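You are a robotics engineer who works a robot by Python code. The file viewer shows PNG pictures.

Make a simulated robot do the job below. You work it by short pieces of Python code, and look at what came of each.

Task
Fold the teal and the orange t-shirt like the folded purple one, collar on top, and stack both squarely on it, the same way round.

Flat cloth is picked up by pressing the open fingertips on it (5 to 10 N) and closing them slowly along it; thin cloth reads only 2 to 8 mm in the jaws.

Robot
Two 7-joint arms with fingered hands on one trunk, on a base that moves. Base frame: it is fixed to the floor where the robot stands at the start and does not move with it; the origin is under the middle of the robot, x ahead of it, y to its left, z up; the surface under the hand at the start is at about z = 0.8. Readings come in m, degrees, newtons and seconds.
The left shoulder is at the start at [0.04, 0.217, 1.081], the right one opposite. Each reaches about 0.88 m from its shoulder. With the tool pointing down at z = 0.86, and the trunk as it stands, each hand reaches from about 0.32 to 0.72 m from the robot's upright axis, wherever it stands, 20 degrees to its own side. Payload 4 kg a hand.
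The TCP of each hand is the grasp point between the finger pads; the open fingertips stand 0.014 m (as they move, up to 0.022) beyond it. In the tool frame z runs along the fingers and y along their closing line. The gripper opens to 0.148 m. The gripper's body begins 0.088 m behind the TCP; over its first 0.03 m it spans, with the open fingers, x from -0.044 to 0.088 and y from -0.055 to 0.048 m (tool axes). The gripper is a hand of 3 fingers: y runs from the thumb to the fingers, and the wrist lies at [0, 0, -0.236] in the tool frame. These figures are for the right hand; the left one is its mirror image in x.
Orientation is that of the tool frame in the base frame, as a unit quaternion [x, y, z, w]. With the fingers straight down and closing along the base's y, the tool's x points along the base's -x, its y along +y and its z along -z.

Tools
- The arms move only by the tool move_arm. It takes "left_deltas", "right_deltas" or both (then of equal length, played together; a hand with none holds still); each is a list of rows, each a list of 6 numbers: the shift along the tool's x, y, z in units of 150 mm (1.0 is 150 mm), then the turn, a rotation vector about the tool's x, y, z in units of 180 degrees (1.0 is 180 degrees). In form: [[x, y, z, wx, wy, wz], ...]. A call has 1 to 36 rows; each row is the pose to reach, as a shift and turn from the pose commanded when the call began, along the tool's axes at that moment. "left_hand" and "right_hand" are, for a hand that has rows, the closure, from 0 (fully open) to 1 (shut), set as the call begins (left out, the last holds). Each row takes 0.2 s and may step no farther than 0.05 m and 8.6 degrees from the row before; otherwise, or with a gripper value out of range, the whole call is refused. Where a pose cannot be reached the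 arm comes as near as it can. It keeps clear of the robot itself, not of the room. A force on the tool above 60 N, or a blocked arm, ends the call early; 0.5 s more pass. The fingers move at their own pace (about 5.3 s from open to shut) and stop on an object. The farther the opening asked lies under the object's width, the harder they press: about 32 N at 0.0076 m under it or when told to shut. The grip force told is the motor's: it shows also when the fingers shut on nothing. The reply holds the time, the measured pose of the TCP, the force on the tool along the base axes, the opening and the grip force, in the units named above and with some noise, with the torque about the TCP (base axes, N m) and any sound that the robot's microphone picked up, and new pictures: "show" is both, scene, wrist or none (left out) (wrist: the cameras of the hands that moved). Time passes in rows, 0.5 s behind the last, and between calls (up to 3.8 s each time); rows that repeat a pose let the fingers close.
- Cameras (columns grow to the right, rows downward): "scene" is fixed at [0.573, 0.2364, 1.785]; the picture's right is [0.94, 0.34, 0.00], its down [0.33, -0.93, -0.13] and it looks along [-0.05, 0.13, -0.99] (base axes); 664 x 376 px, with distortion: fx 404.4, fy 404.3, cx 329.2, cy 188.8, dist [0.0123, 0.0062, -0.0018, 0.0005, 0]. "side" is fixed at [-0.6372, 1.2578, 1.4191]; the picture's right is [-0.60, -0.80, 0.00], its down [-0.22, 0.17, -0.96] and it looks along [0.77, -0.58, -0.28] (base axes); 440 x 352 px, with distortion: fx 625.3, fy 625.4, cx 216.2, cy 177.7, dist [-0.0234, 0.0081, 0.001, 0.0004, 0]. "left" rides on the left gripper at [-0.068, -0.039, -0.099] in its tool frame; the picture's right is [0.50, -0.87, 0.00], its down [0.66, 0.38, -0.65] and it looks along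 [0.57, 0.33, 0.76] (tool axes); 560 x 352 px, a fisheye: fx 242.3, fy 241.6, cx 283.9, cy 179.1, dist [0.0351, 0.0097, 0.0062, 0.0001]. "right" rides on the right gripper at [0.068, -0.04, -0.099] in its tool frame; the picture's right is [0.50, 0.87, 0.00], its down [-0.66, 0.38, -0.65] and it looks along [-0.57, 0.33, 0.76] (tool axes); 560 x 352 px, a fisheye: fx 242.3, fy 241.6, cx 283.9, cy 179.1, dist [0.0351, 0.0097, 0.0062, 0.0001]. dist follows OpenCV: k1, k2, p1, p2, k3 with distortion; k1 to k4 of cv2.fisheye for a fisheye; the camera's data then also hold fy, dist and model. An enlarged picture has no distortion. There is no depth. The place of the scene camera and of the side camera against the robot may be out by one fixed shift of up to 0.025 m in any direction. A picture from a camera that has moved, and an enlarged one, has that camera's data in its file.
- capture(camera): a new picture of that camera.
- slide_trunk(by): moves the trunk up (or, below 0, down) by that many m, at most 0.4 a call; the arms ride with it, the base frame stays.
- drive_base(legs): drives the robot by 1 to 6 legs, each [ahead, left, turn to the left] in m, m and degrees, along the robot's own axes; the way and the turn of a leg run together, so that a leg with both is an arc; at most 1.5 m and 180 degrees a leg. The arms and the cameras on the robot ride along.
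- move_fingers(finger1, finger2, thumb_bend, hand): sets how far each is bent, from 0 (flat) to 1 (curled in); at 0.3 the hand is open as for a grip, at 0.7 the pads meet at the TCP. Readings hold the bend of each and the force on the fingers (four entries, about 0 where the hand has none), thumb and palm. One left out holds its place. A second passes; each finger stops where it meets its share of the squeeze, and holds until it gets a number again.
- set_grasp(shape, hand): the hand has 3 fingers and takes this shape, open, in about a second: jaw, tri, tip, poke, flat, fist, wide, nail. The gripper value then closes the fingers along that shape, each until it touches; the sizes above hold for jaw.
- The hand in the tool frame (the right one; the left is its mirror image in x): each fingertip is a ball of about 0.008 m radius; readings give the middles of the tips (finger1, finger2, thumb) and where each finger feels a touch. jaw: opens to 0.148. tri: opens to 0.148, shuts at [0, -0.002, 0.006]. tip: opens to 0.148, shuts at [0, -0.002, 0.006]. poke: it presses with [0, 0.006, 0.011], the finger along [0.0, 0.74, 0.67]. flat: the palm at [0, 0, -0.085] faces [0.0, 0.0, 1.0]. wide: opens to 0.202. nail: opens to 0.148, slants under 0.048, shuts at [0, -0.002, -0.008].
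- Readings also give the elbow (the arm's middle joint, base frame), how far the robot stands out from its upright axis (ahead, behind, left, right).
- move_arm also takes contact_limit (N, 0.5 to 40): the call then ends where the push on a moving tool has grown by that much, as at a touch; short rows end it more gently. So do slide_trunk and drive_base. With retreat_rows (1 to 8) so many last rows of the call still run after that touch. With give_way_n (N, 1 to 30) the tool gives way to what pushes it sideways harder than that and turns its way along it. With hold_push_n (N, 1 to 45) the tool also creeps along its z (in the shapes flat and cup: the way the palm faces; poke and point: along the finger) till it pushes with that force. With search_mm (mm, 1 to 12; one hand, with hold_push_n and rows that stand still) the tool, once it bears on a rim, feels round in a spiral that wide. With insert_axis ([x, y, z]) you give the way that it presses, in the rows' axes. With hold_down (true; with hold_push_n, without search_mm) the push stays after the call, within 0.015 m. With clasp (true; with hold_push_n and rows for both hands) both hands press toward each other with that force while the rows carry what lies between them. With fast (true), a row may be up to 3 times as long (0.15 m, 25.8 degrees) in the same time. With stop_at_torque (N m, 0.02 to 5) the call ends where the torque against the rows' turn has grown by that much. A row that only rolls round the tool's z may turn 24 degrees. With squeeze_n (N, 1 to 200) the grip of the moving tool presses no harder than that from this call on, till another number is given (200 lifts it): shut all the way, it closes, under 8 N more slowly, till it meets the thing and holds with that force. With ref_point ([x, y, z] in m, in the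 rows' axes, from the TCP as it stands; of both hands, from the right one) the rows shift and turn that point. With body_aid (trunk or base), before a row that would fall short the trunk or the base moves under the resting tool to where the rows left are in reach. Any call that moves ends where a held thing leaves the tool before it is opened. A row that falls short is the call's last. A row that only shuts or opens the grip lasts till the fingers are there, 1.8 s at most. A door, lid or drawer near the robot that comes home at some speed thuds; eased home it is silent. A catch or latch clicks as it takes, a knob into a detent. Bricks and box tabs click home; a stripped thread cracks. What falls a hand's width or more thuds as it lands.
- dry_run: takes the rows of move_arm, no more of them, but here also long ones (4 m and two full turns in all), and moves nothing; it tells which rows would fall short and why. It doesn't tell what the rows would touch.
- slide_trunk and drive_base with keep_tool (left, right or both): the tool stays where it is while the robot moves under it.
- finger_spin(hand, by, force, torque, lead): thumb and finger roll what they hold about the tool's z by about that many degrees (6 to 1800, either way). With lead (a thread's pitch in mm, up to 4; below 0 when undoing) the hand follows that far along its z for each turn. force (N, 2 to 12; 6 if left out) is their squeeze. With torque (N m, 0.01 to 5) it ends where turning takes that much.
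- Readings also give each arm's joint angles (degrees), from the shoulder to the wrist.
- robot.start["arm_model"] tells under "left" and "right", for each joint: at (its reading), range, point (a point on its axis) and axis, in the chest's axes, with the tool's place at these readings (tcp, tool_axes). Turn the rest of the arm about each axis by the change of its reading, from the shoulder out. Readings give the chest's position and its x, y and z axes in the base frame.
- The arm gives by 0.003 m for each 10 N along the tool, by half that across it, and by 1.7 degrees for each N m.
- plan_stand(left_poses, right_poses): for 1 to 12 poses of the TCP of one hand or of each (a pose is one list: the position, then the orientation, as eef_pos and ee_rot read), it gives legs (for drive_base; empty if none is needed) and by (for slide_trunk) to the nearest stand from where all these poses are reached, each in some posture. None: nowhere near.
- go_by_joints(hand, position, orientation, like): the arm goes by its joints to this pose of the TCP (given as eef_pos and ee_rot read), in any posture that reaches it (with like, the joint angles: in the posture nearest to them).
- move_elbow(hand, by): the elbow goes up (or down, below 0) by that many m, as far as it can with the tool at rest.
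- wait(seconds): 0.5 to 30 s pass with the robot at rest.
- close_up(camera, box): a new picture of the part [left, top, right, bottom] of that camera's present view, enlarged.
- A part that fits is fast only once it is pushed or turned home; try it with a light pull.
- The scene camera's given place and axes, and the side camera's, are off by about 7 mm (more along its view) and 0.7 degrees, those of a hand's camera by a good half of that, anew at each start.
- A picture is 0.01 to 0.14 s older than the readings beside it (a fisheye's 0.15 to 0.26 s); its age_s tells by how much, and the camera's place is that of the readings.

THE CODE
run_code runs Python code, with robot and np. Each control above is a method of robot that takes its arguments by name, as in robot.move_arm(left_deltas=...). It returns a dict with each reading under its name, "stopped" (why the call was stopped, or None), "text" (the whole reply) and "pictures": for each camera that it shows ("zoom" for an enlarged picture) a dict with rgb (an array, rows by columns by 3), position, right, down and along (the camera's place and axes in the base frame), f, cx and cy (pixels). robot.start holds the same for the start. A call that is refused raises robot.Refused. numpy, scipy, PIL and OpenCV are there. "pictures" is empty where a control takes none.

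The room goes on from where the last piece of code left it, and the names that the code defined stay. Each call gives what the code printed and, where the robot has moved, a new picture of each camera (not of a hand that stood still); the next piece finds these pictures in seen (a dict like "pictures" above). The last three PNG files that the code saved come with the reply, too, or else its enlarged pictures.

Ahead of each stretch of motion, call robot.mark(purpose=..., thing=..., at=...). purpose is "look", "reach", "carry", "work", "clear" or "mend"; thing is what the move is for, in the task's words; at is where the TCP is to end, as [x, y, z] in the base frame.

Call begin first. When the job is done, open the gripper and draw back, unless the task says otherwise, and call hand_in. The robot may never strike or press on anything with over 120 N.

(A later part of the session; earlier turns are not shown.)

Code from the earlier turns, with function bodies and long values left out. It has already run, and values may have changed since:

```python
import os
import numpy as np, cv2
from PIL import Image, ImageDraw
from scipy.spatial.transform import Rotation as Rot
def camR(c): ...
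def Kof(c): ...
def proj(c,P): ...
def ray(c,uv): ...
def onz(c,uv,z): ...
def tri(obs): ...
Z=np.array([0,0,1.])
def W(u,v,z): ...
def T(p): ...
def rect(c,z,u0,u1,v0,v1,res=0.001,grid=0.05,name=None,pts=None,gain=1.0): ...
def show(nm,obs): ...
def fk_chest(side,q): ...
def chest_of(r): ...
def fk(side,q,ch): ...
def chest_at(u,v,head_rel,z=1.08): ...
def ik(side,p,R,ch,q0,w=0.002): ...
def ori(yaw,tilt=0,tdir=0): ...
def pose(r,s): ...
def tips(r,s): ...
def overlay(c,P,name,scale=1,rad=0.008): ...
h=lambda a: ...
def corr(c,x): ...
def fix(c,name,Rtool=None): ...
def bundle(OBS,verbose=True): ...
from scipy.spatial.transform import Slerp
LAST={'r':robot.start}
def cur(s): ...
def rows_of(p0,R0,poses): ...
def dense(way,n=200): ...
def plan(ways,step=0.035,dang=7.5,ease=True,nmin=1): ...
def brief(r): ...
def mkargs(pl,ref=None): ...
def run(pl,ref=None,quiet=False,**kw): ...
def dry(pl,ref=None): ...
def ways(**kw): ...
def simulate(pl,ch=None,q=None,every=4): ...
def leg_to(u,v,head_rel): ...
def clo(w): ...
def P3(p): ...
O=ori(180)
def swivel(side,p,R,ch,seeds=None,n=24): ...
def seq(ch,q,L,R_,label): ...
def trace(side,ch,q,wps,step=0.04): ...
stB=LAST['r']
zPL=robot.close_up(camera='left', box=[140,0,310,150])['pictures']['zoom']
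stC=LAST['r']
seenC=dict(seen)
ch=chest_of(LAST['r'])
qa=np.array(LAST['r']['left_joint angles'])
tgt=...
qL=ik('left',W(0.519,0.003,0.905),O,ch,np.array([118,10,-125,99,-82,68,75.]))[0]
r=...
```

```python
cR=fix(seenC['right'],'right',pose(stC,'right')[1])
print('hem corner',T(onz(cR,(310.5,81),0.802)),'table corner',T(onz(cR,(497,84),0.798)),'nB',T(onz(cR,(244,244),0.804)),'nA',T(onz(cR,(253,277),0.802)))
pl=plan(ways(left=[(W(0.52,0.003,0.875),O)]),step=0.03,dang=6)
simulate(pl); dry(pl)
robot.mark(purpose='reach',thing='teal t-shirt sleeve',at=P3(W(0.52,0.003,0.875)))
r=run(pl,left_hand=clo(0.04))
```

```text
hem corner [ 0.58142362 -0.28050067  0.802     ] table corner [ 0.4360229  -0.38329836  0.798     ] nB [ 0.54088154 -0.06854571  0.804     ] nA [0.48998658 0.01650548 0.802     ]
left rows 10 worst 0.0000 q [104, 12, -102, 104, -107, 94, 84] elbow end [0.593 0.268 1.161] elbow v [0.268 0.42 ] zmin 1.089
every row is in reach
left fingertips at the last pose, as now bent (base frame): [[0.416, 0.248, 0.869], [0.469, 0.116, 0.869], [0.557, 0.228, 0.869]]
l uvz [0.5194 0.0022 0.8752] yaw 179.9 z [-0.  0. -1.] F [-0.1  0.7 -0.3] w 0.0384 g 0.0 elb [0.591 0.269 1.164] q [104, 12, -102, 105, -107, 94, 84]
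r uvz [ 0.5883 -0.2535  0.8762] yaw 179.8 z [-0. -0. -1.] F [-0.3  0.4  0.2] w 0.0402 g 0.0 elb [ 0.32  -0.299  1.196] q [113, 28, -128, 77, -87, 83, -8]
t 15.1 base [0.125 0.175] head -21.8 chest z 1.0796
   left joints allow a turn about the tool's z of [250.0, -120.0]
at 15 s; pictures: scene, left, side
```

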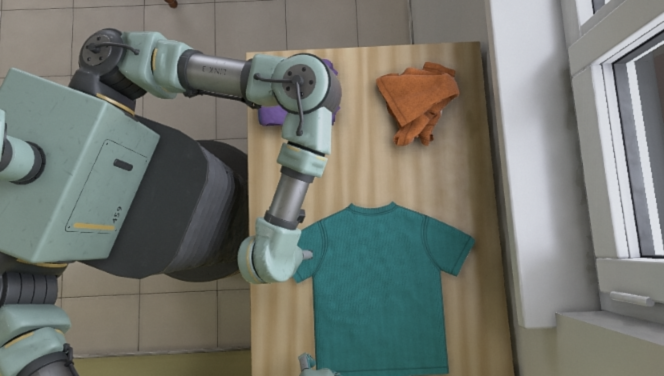

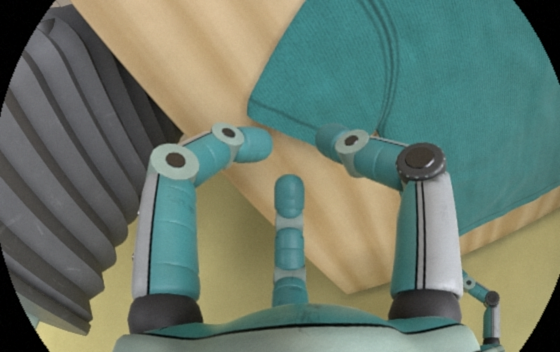

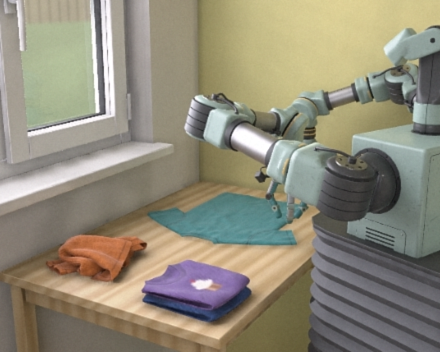

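```python
cL=fix(seen['left'],'left',cur('left')[1]); print('A',T(onz(cL,(247,117),0.802)))
robot.mark(purpose='reach',thing='teal t-shirt, near sleeve and hem corner',at=P3(W(0.592,-0.250,0.814)))
r=robot.move_elbow(hand='right',by=0.018); LAST['r']=r; brief(r)
pl=plan(ways(left=[(W(0.518,-0.002,0.824),O)],right=[(W(0.592,-0.250,0.824),O)]),step=0.02)
r=run(pl)
Z6=[0,0,0,0,0,0]
r=robot.move_arm(left_deltas=[Z6]*6,right_deltas=[Z6]*6,hold_push_n=7); LAST['r']=r; brief(r); print(r['text'])
```

```text
A [0.49158903 0.01229189 0.802     ]
l uvz [0.5194 0.0023 0.8749] yaw 179.8 z [ 0.  0. -1.] F [-0.2  0.7 -0.1] w 0.039 g 0.1 elb [0.591 0.269 1.164] q [104, 12, -102, 105, -107, 94, 84]
r uvz [ 0.5882 -0.2535  0.8764] yaw 179.8 z [-0. -0. -1.] F [-0.4  0.1 -0.1] w 0.0402 g 0.1 elb [ 0.323 -0.292  1.206] q [115, 26, -132, 78, -82, 80, -8]
t 15.9 base [0.125 0.175] head -21.8 chest z 1.0797
l uvz [ 0.5186 -0.0018  0.8236] yaw 179.8 z [ 0.  0. -1.] F [0.1 0.4 0. ] w 0.039 g 0.1 elb [0.596 0.26  1.13 ] q [99, 11, -105, 104, -111, 90, 87]
r uvz [ 0.5925 -0.2504  0.8241] yaw -179.7 z [ 0.  0. -1.] F [-0.6  0.2  0.1] w 0.0402 g 0.1 elb [ 0.331 -0.303  1.162] q [107, 28, -127, 77, -90, 78, -4]
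t 17.8 base [0.125 0.175] head -21.8 chest z 1.0807
   left joints allow a turn about the tool's z of [260.0, -120.0]
   right joints allow a turn about the tool's z of [170.0, -160.0]
l uvz [ 0.518  -0.0013  0.816 ] yaw 179.8 z [ 0.01 -0.   -1.  ] F [0.9 0.5 7.8] w 0.0399 g 0.0 elb [0.595 0.259 1.124] q [98, 11, -105, 104, -112, 89, 88]
r uvz [ 0.5927 -0.2503  0.8158] yaw -179.8 z [ 0.01 -0.   -1.  ] F [-1.1 -0.3  7.8] w 0.0408 g 0.0 elb [ 0.333 -0.303  1.156] q [106, 28, -126, 77, -90, 77, -4]
t 19.1 base [0.125 0.175] head -21.8 chest z 1.0809
   left_mean force [0.22, 0.38, 2.17]
   right_mean force [-0.62, 0.14, 2.32]
   left joints allow a turn about the tool's z of [260.0, -120.0]
   right joints allow a turn about the tool's z of [170.0, -160.0]
t: 19.1
left_eef_pos: [0.4808, 0.1928, 0.816]
left_ee_rot: [0.828, -0.561, 0.002, -0.002]
left_contact_force: [0.7, 0.8, 7.8]
left_mean force: [0.22, 0.38, 2.17]
left_wrist_torque: [0.14, -0.11, 0.0]
left_width: 0.0399
left_gripper_force: 0.0
left_shape: jaw
left_bend: [0.59, 0.59, 0.59]
left_finger forces: [0.0, 0.0, 0.0, 0.0, 0.0, 0.1]
left_fingertips: [[-0.0244, 0.0128, 0.0059], [0.024, 0.0142, 0.0049], [0.0004, -0.0288, 0.0063]]
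left_joint angles: [98.0, 10.6, -105.2, 104.3, -112.3, 89.1, 87.7]
left_elbow: [0.455, 0.463, 1.124]
right_eef_pos: [0.6433, -0.0101, 0.8158]
right_ee_rot: [0.83, -0.558, 0.004, -0.004]
right_contact_force: [-0.9, -0.7, 7.8]
right_mean force: [-0.62, 0.14, 2.32]
right_wrist_torque: [-0.03, -0.16, 0.02]
right_width: 0.0408
right_gripper_force: 0.0
right_shape: jaw
right_bend: [0.59, 0.59, 0.59]
right_finger forces: [0.0, 0.0, 0.0, 0.0, 0.0, 0.0]
right_fingertips: [[0.0241, 0.0143, 0.0064], [-0.0248, 0.0142, 0.0054], [-0.0001, -0.0284, 0.0062]]
right_joint angles: [105.9, 27.6, -126.5, 77.0, -90.3, 77.4, -3.5]
right_elbow: [0.422, -0.156, 1.156]
left joints allow a turn about the tool's z of: [260.0, -120.0]
right joints allow a turn about the tool's z of: [170.0, -160.0]
trunk travel left (down, up): [-0.25, 0.255]
robot x, y, heading: [0.0506, 0.2095, 0.2]
stands out: [0.68, 0.28, 0.32, 0.45]
chest position: [0.0579, 0.2065, 1.0809]
chest axes: [[1.0, 0.0019, -0.0035], [-0.0019, 1.0, 0.0005], [0.0035, -0.0005, 1.0]]
at 19 s; pictures: scene, right, left, side
```

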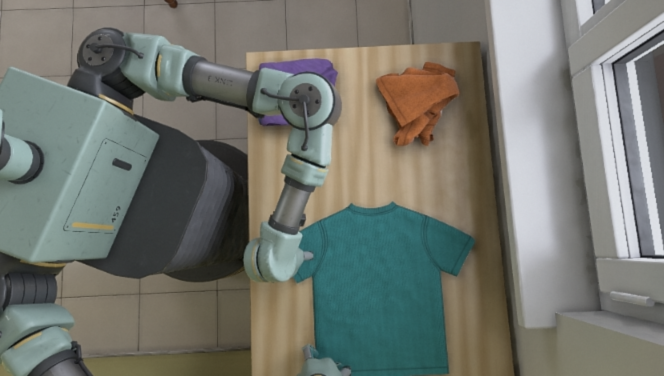

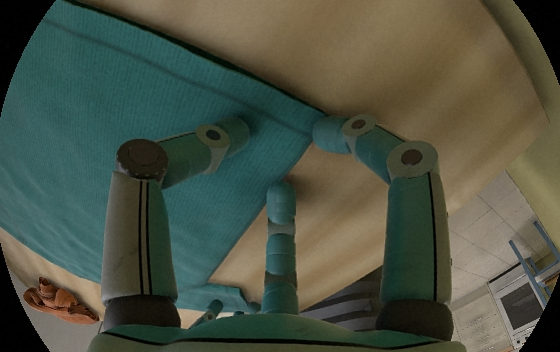

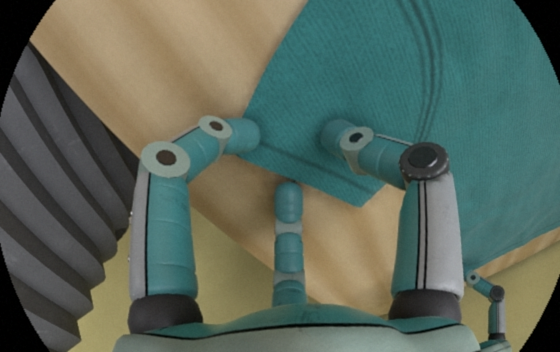

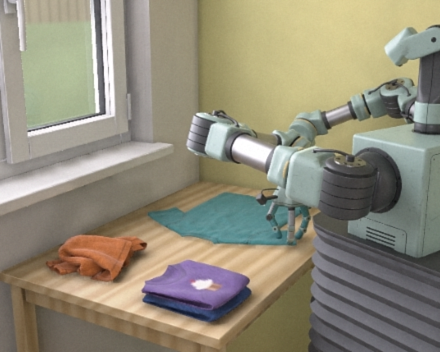

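```python
robot.mark(purpose='work',thing='teal t-shirt: pinch near sleeve and hem corner',at=P3(cur('right')[0]))
r=robot.move_arm(left_deltas=[Z6]*8,right_deltas=[Z6]*8,left_hand=1.0,right_hand=1.0,hold_push_n=7); LAST['r']=r; brief(r)
for s in ('left','right'): print(r[s+'_fingertips'],r[s+'_finger forces'],r[s+'_bend'])
```

```text
l uvz [ 0.5182 -0.0021  0.8161] yaw 179.8 z [ 0. -0. -1.] F [0.4 0.  8.9] w 0.0035 g 32.0 elb [0.595 0.259 1.124] q [98, 11, -105, 104, -112, 89, 88]
r uvz [ 0.5928 -0.2495  0.8161] yaw -179.7 z [ 0.01 -0.   -1.  ] F [0.9 1.4 6.5] w 0.0023 g 32.1 elb [ 0.333 -0.303  1.156] q [106, 28, -126, 77, -90, 77, -4]
t 23.0 base [0.125 0.175] head -21.8 chest z 1.0808
   left_mean force [0.52, -1.16, 5.98]
   left_touch [None, [0.0043, 0.0052, 0.0153], None]
   right_mean force [-0.14, 1.47, 6.28]
   left joints allow a turn about the tool's z of [260.0, -120.0]
   right joints allow a turn about the tool's z of [170.0, -160.0]
[[-0.0089, 0.0045, 0.006], [0.0062, 0.0026, 0.0073], [-0.0005, -0.0113, 0.0048]] [0.0, 4.8, 0.1, 0.0, 0.1, 0.0] [0.69, 0.7, 0.67]
[[0.0066, 0.006, 0.0058], [-0.0091, 0.0041, 0.0052], [0.0004, -0.008, 0.0056]] [0.0, 0.1, 0.0, 0.0, 0.0, 0.0] [0.7, 0.69, 0.69]
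at 23 s; pictures: scene, right, left, side
```

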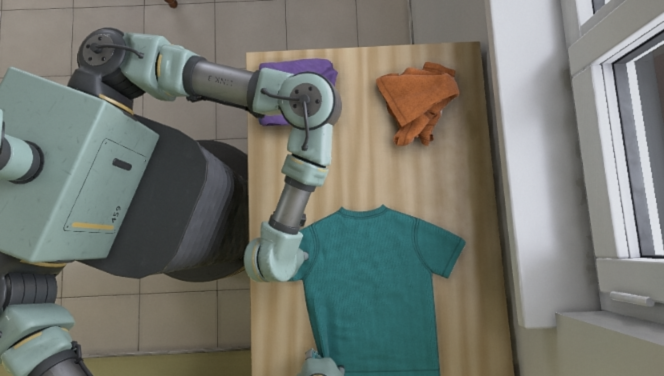

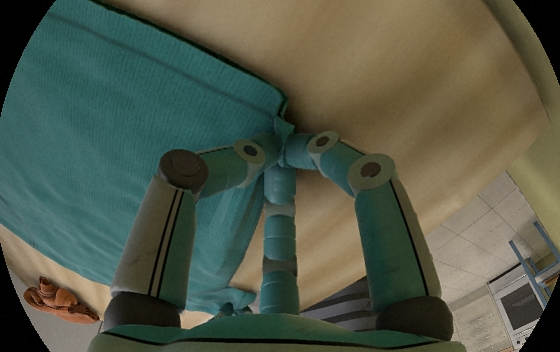

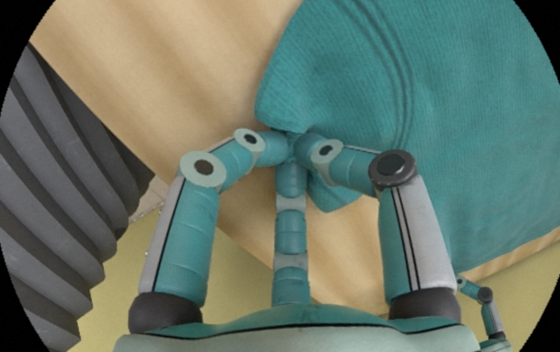

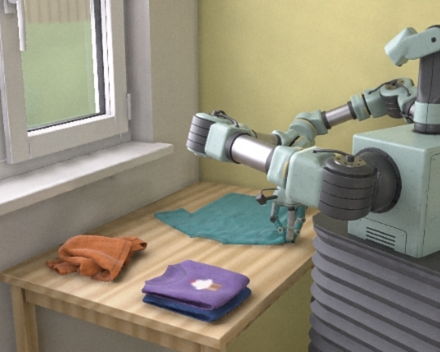

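```python
src8 = r'''
def smap(name='map.png',u0=0.38,u1=1.03,v0=-0.33,v1=0.28,z=0.804,res=0.0007,pts=None):
    # enlarged scene picture, rectified
    c0=fix(robot.start['pictures']['scene'],'scene')
    q=proj(c0,np.array([W(u,v,z) for u in (u0,u1) for v in (v0,v1)]))
    box=[int(max(0,q[:,0].min()-3)),int(max(0,q[:,1].min()-3)),int(min(664,q[:,0].max()+3)),int(min(376,q[:,1].max()+3))]
    zz=fix(robot.close_up(camera='scene',box=box)['pictures']['zoom'],'scene')
    raw=rect(zz,z,u0,u1,v0,v1,res=res,name=name,pts=pts); return zz,raw
def zoom(cam,box,name=None,scale=2):
    z=robot.close_up(camera=cam,box=box)['pictures']['zoom']
    if name: Image.fromarray(z['rgb']).resize((z['rgb'].shape[1]*scale,z['rgb'].shape[0]*scale),Image.BICUBIC).save(name)
    return fix(z,cam,cur(cam)[1] if cam in ('left','right') else None)
'''
open('/workdir/geo.py','a').write(src8); exec(src8)
zoom('right',[210,70,350,210],'a.png',1); zoom('left',[220,70,360,210],'b.png',1); smap();
```

```text
at 23 s; pictures: a.png, b.png, map.png
```

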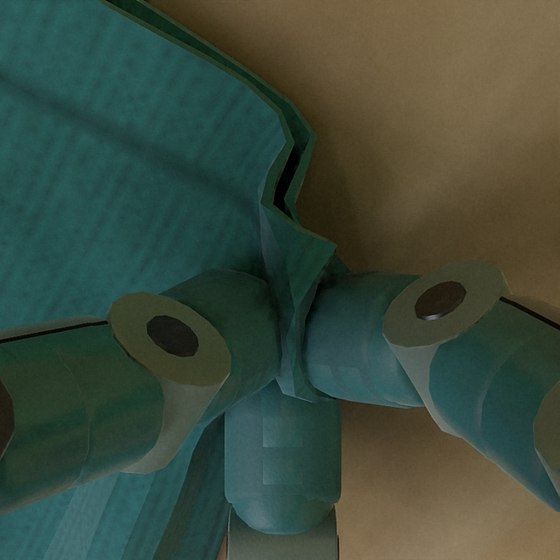

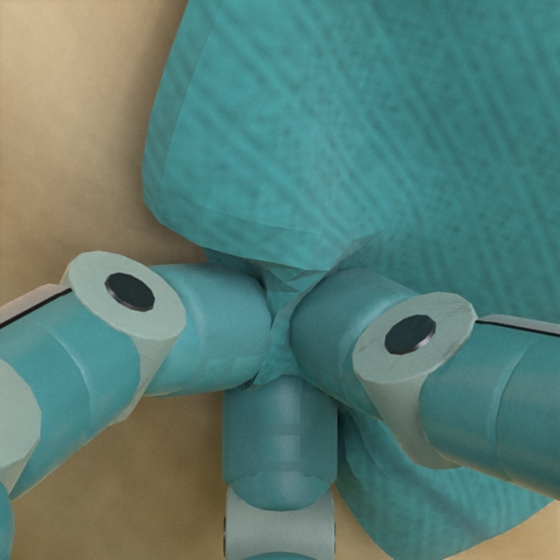

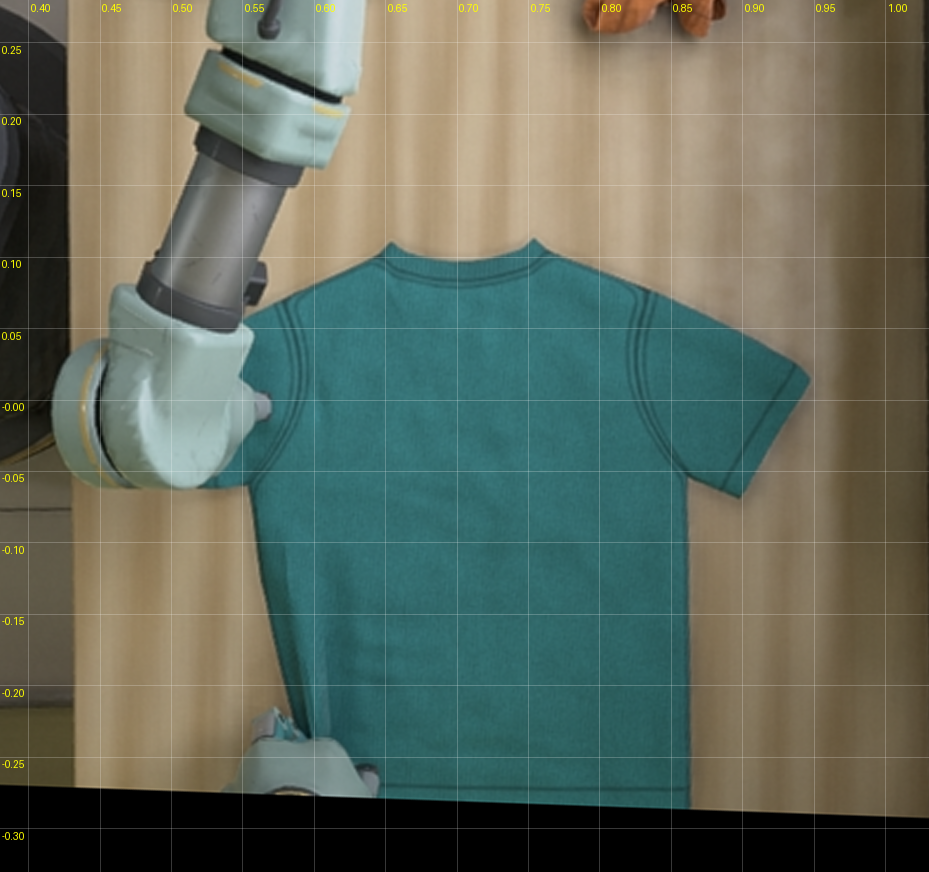

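```python
c=seen['right']; p,R=cur('right')
for nm,uv in (('distal',(322,142)),('middle',(369,172))):
    o=R.T@(c['position']-p); d=R.T@ray(c,uv)[0]; n=np.array([0.5,-0.866,0]); t=(0.009-n@o)/(n@d); x=o+t*d
    print(nm,np.round(x,3),'r',round(x@np.array([0.866,0.5,0]),3))
pl=plan(ways(left=[(W(0.505,0.001,0.823),ori(180,2,180)),(W(0.442,0.018,0.826),ori(180,10,180))],
             right=[(W(0.580,-0.247,0.823),ori(180,3,180)),(W(0.517,-0.229,0.826),ori(180,19,180))]),step=0.012,dang=4)
simulate(pl); dry(pl)
robot.mark(purpose='work',thing='teal t-shirt: draw it into reach',at=P3(W(0.517,-0.229,0.826)))
r=run(pl); smap();
```

```text
distal [ 0.027  0.005 -0.006] r 0.026
middle [ 0.039  0.012 -0.036] r 0.04
left rows 9 worst 0.0000 q [95, 12, -100, 112, -107, 89, 93] elbow end [0.6   0.267 1.106] elbow v [0.259 0.267] zmin 1.106
right rows 9 worst 0.0000 q [108, 23, -132, 77, -86, 96, -12] elbow end [ 0.348 -0.285  1.168] elbow v [-0.299 -0.285] zmin 1.155
every row is in reach
left fingertips at the last pose, as now bent (base frame): [[0.395, 0.189, 0.817], [0.402, 0.175, 0.816], [0.412, 0.186, 0.815]]
right fingertips at the last pose, as now bent (base frame): [[0.56, -0.028, 0.819], [0.556, -0.012, 0.82], [0.57, -0.017, 0.815]]
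l uvz [0.4421 0.0182 0.8225] yaw -179.7 z [-0.18  0.   -0.98] F [ 0.7 -0.2 -0.7] w 0.0034 g 31.8 elb [0.6   0.269 1.104] q [94, 12, -100, 113, -107, 89, 94]
r uvz [ 0.5167 -0.2289  0.8227] yaw -179.8 z [-0.33  0.   -0.94] F [ 1.5  0.5 -0.1] w 0.0023 g 32.1 elb [ 0.34  -0.296  1.154] q [106, 26, -126, 78, -92, 100, -12]
t 25.5 base [0.125 0.175] head -21.8 chest z 1.0796
   left joints allow a turn about the tool's z of [260.0, -110.0]
   right joints allow a turn about the tool's z of [180.0, -160.0]
at 25 s; pictures: scene, right, left, side, map.png
```

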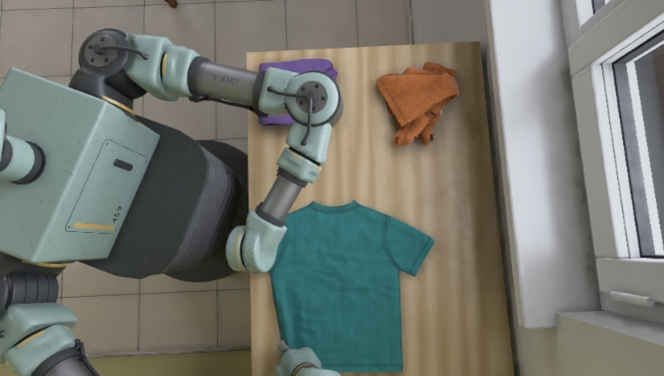

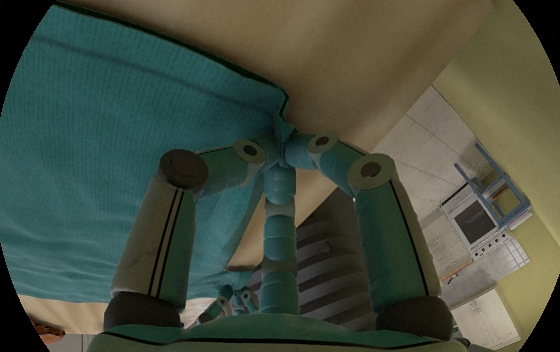

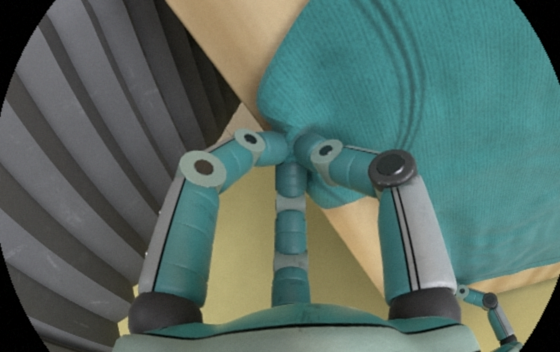

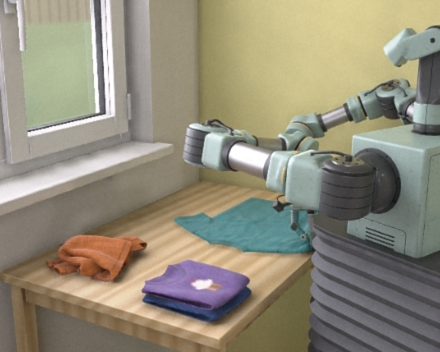

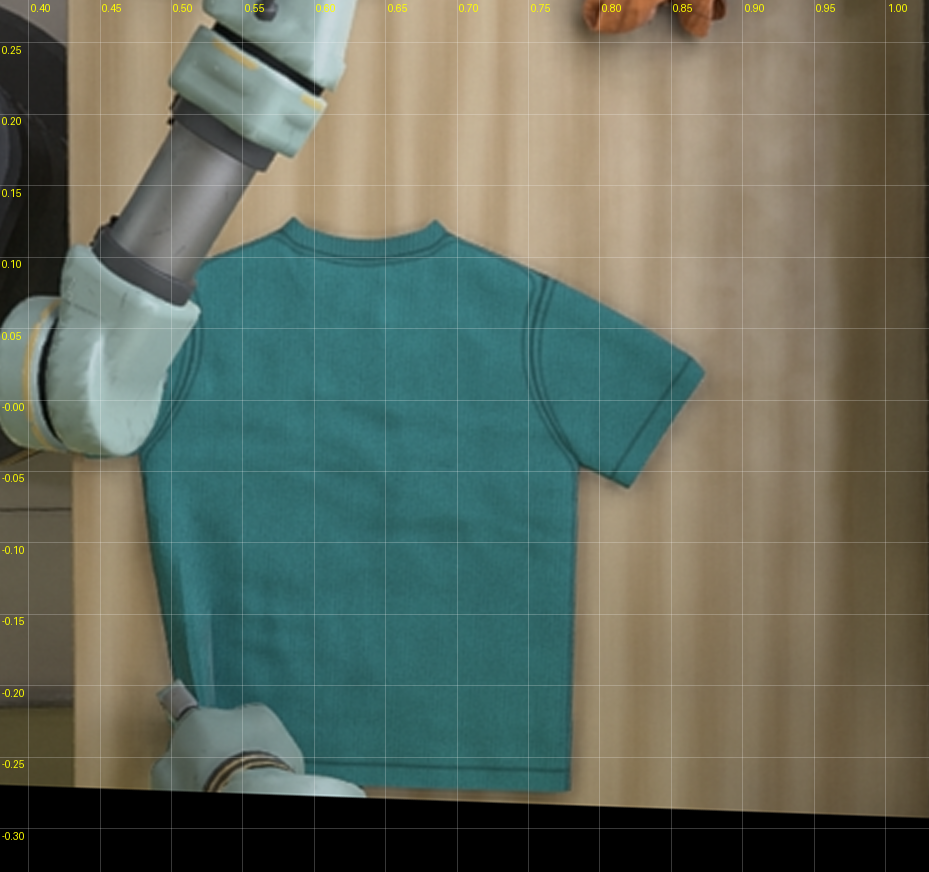

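```python
cP=fix(zPL,'left',pose(stB,'left')[1])
im=np.array(Image.open('pics/002_zoom.png').convert('RGB')) if os.path.exists('pics/002_zoom.png') else None
zP=zoom('scene',[240,40,360,140]); zP=dict(zP); 
if im is not None: zP['rgb']=im
for nm,a,b in [('collar R',(484,256),(175,103)),('collar L',(476,122),(124,272)),('cherry',(334,190),(303,313)),('cup corner',(235,222),(409,358)),('cup corner2',(232,171),(387,402)),('fold corner L',(181,89),(381,490)),('fold corner R',(190,322),(513,301))]:
    show(nm,[(zP,a),(cP,b)])
A=rect(zP,0.84,0.42,0.70,0.27,0.53,res=0.0005,grid=0.02,name='a.png'); B=rect(cP,0.84,0.42,0.70,0.27,0.53,res=0.0005,grid=0.02,name='b.png')
Image.fromarray(np.hstack([np.array(Image.open('a.png')),np.array(Image.open('b.png'))])).save('c.png'); os.remove('a.png'); os.remove('b.png')
```

```text
collar R [0.659 0.353 0.811] [0.479 0.574 0.811] [0.003 0.003]
collar L [0.659 0.455 0.795] [0.441 0.668 0.795] [0.0012 0.0012]
cherry [0.561 0.408 0.796] [0.367 0.588 0.796] [0.0028 0.0028]
cup corner [0.497 0.373 0.838] [0.321 0.533 0.838] [0.003 0.003]
cup corner2 [0.475 0.473 0.674] [0.263 0.617 0.674] [0.0045 0.0045]
fold corner L [0.456 0.483 0.799] [0.242 0.619 0.799] [0.0041 0.0041]
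fold corner R [0.47  0.306 0.85 ] [0.321 0.46  0.85 ] [0.0026 0.0026]
at 25 s; pictures: c.png
```

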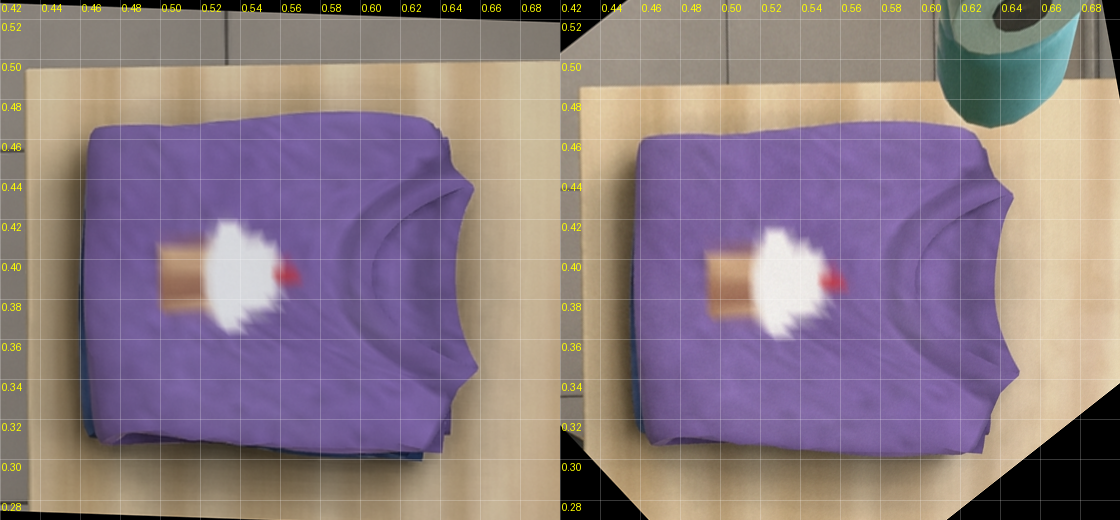

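```python
src9 = r'''
def arc(p0,p1,hgt,R0,R1,n,lift=None):
    """half ellipse from p0 to p1, n rows, eased"""
    sl=Slerp([0,1],Rot.from_matrix(np.array([R0,R1]))); out=[]
    for i in range(1,n+1):
        f=i/n; f=0.6*f+0.4*(0.5-0.5*np.cos(np.pi*f)); th=np.pi*f
        p=p0+(p1-p0)*(0.5-0.5*np.cos(th))+Z*hgt*np.sin(th)
        out.append((p,sl(f).as_matrix()))
    return out
'''
open('/workdir/geo.py','a').write(src9); exec(src9)
pL,RL=cur('left'); pR,RR=cur('right')
pl={'left':arc(pL,W(0.657,0.014,0.832),0.088,RL,ori(180,20,180),18),'right':arc(pR,W(0.580,-0.230,0.830),0.024,RR,ori(180,22,180),18)}
simulate(pl); dry(pl)
robot.mark(purpose='work',thing='teal t-shirt: fold the near side in',at=P3(W(0.657,0.014,0.832)))
r=run(pl); smap(); zoom('side',[150,170,330,280],'b.png');
```

```text
left rows 18 worst 0.0000 q [94, 10, -107, 55, -93, 107, 30] elbow end [0.598 0.252 1.098] elbow v [0.252 0.295] zmin 1.098
right rows 18 worst 0.0000 q [100, 12, -130, 48, -90, 113, -32] elbow end [ 0.4   -0.228  1.126] elbow v [-0.295 -0.228] zmin 1.126
every row is in reach
left fingertips at the last pose, as now bent (base frame): [[0.595, 0.265, 0.828], [0.601, 0.251, 0.827], [0.612, 0.262, 0.824]]
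right fingertips at the last pose, as now bent (base frame): [[0.619, -0.006, 0.827], [0.615, 0.01, 0.827], [0.628, 0.006, 0.822]]
l uvz [0.6576 0.0139 0.8327] yaw -180.0 z [-0.33  0.   -0.94] F [ 0.4 -1.  -0.2] w 0.0034 g 32.2 elb [0.597 0.257 1.104] q [95, 10, -107, 58, -93, 106, 32]
r uvz [ 0.5804 -0.2298  0.83  ] yaw 179.8 z [-0.38 -0.01 -0.93] F [2.1 0.4 0.1] w 0.0023 g 31.9 elb [ 0.394 -0.234  1.127] q [100, 13, -127, 51, -95, 114, -30]
t 30.1 base [0.125 0.175] head -21.8 chest z 1.0805
   left joints allow a turn about the tool's z of [200.0, -140.0]
   right joints allow a turn about the tool's z of [200.0, -140.0]
at 30 s; pictures: scene, right, left, side, map.png, b.png
```

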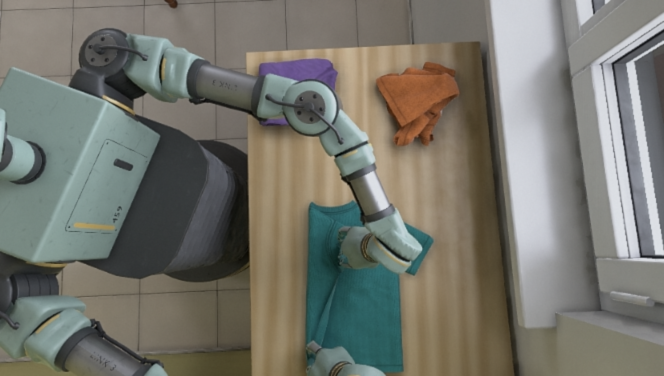

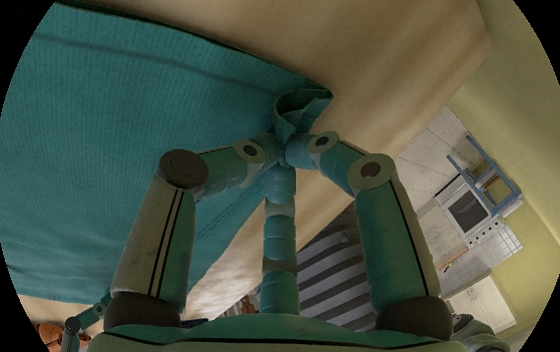

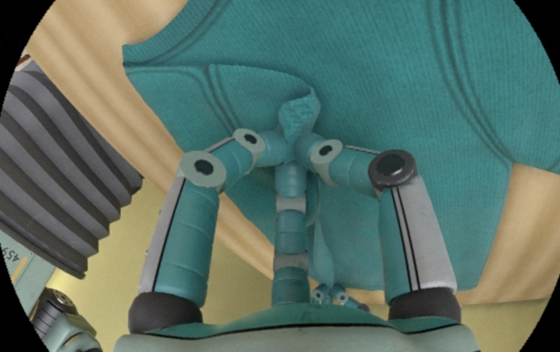

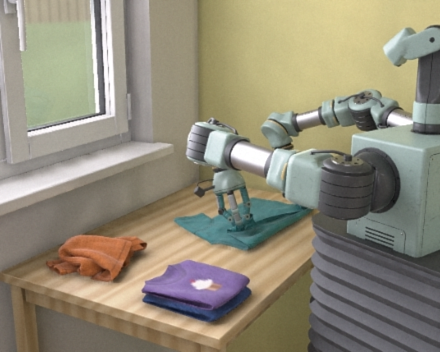

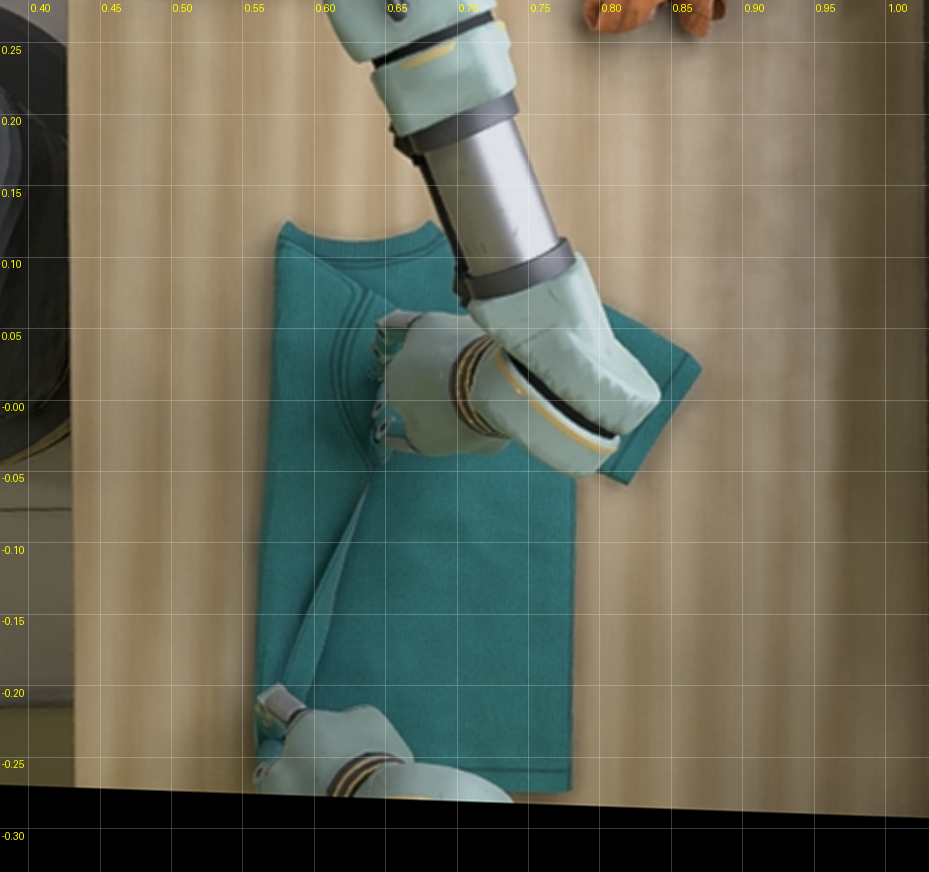

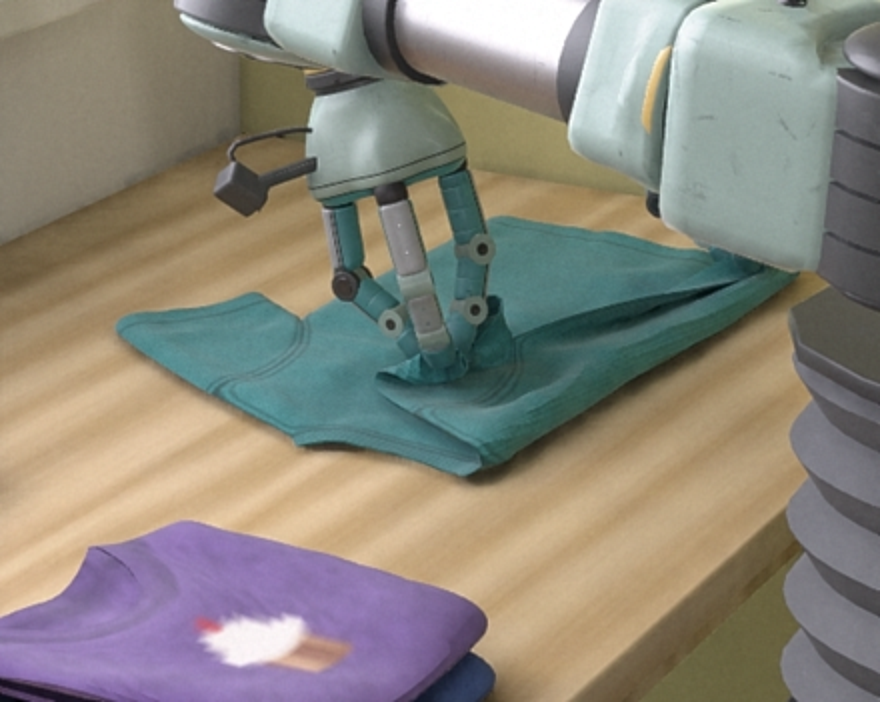

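```python
pL,RL=cur('left'); pR,RR=cur('right')
pl=plan(ways(left=[(W(0.635,0.014,0.858),RL),(W(0.608,0.015,0.850),RL),(W(0.614,0.015,0.833),RL)],
             right=[(W(0.571,-0.230,0.836),RR),(W(0.556,-0.230,0.834),RR),(W(0.560,-0.230,0.830),RR)]),step=0.010)
simulate(pl)
robot.mark(purpose='work',thing='teal t-shirt: set the near fold line',at=P3(W(0.614,0.015,0.833)))
r=run(pl); smap(); zoom('side',[150,170,330,280],'b.png');
```

```text
left rows 10 worst 0.0000 q [95, 14, -104, 71, -94, 101, 43] elbow end [0.604 0.275 1.103] elbow v [0.253 0.278] zmin 1.103
right rows 10 worst 0.0000 q [101, 17, -126, 58, -95, 111, -26] elbow end [ 0.384 -0.254  1.132] elbow v [-0.258 -0.232] zmin 1.123
l uvz [0.614  0.0155 0.8329] yaw -179.8 z [-0.34  0.   -0.94] F [ 0.1 -0.8 -0.4] w 0.0034 g 32.2 elb [0.602 0.279 1.105] q [95, 14, -104, 71, -93, 101, 44]
r uvz [ 0.5588 -0.2298  0.8303] yaw 179.8 z [-0.38 -0.01 -0.93] F [ 1.6 -0.   0.4] w 0.0023 g 32.2 elb [ 0.378 -0.256  1.137] q [102, 18, -125, 60, -95, 111, -24]
t 32.5 base [0.125 0.175] head -21.8 chest z 1.0805
   left joints allow a turn about the tool's z of [210.0, -130.0]
   right joints allow a turn about the tool's z of [200.0, -140.0]
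at 33 s; pictures: scene, right, left, side, map.png, b.png
```

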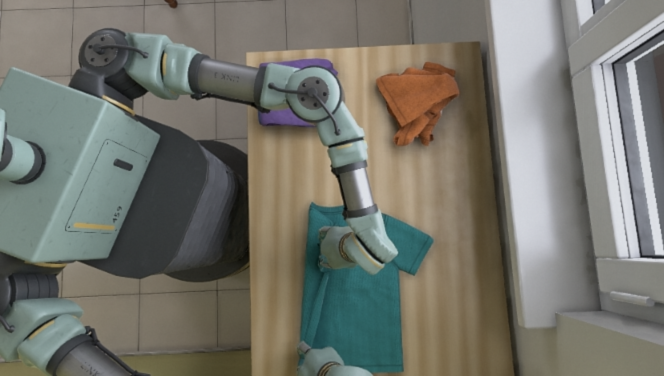

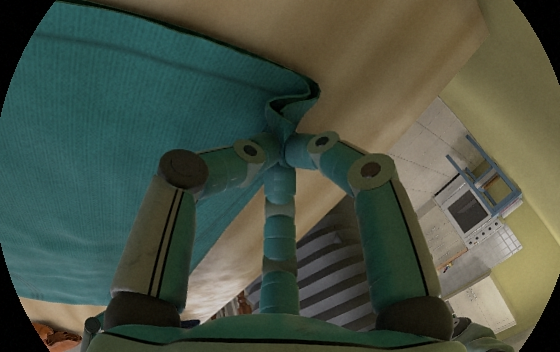

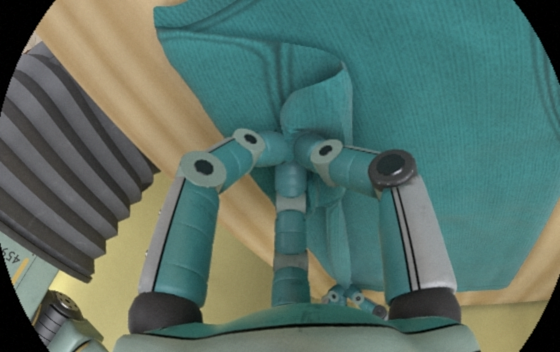

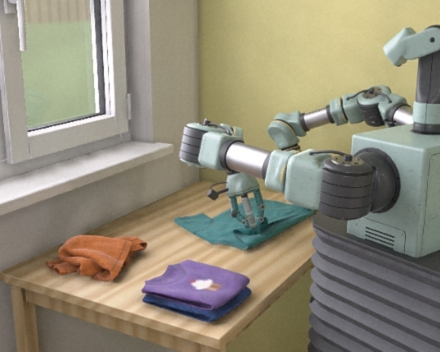

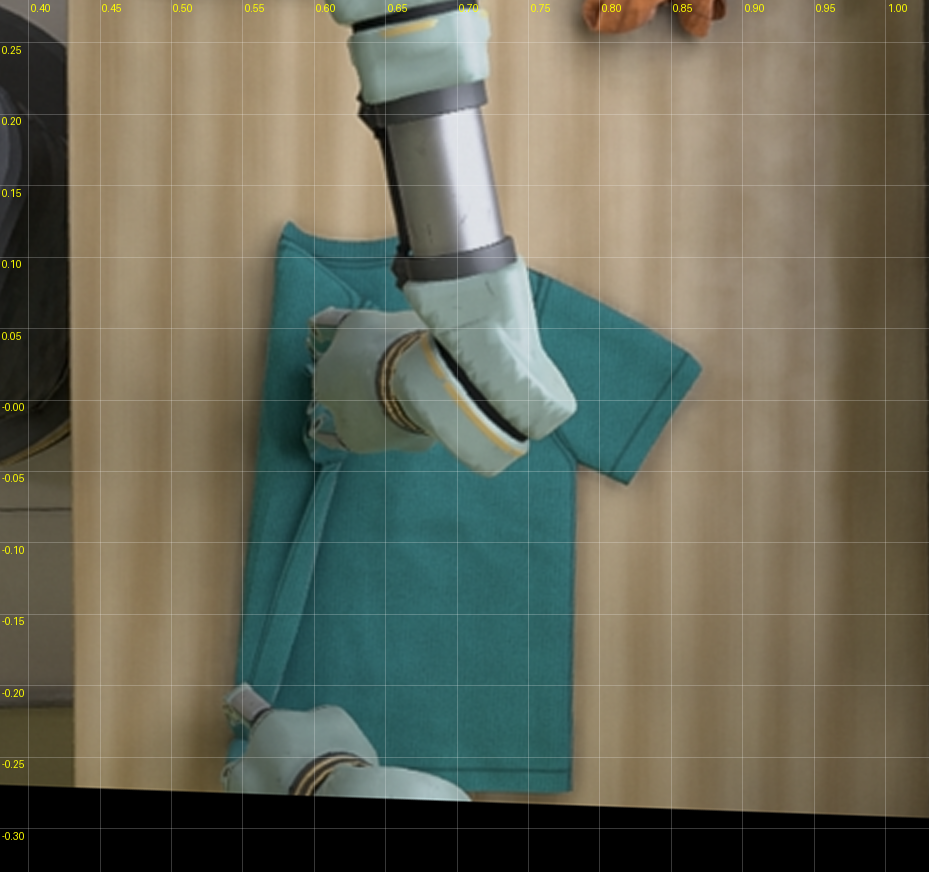

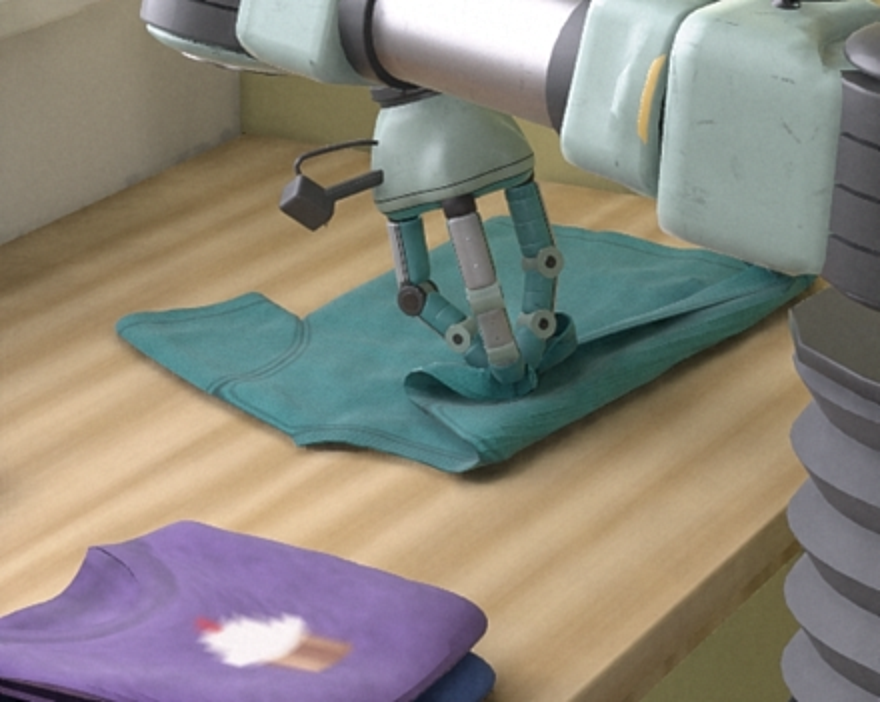

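```python
pL,RL=cur('left'); pR,RR=cur('right')
pl=plan(ways(left=[(W(0.590,0.016,0.900),ori(180,12,180)),(W(0.562,0.018,0.936),ori(180,8,180)),(W(0.535,0.018,0.912),ori(180,8,180)),(W(0.585,0.016,0.872),ori(180,14,180)),(W(0.646,0.014,0.833),ori(180,22,180))],
             right=[(W(0.553,-0.229,0.838),RR),(W(0.548,-0.228,0.843),RR),(W(0.542,-0.228,0.840),RR),(W(0.552,-0.229,0.835),RR),(W(0.566,-0.230,0.830),ori(180,25,180))]),step=0.016)
simulate(pl)
robot.mark(purpose='mend',thing='teal t-shirt: lay the near side on its fold line',at=P3(W(0.646,0.014,0.833)))
r=run(pl); smap(); zoom('side',[150,170,330,280],'b.png');
```

```text
left rows 20 worst 0.0000 q [94, 10, -106, 57, -92, 107, 30] elbow end [0.599 0.254 1.098] elbow v [0.254 0.297] zmin 1.098
right rows 20 worst 0.0000 q [100, 13, -128, 50, -94, 117, -33] elbow end [ 0.398 -0.234  1.123] elbow v [-0.27  -0.234] zmin 1.123
l uvz [0.6462 0.0137 0.8336] yaw 179.8 z [-0.37 -0.01 -0.93] F [ 0.2 -0.9 -0.6] w 0.0034 g 32.0 elb [0.598 0.261 1.102] q [95, 11, -106, 59, -92, 106, 32]
r uvz [ 0.5663 -0.2298  0.8302] yaw -180.0 z [-0.42  0.   -0.91] F [2.2 0.2 0.4] w 0.0023 g 32.1 elb [ 0.393 -0.236  1.128] q [100, 14, -128, 52, -94, 116, -32]
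t 37.2 base [0.125 0.175] head -21.8 chest z 1.0805
   left joints allow a turn about the tool's z of [200.0, -140.0]
   right joints allow a turn about the tool's z of [210.0, -130.0]
at 37 s; pictures: scene, right, left, side, map.png, b.png
```

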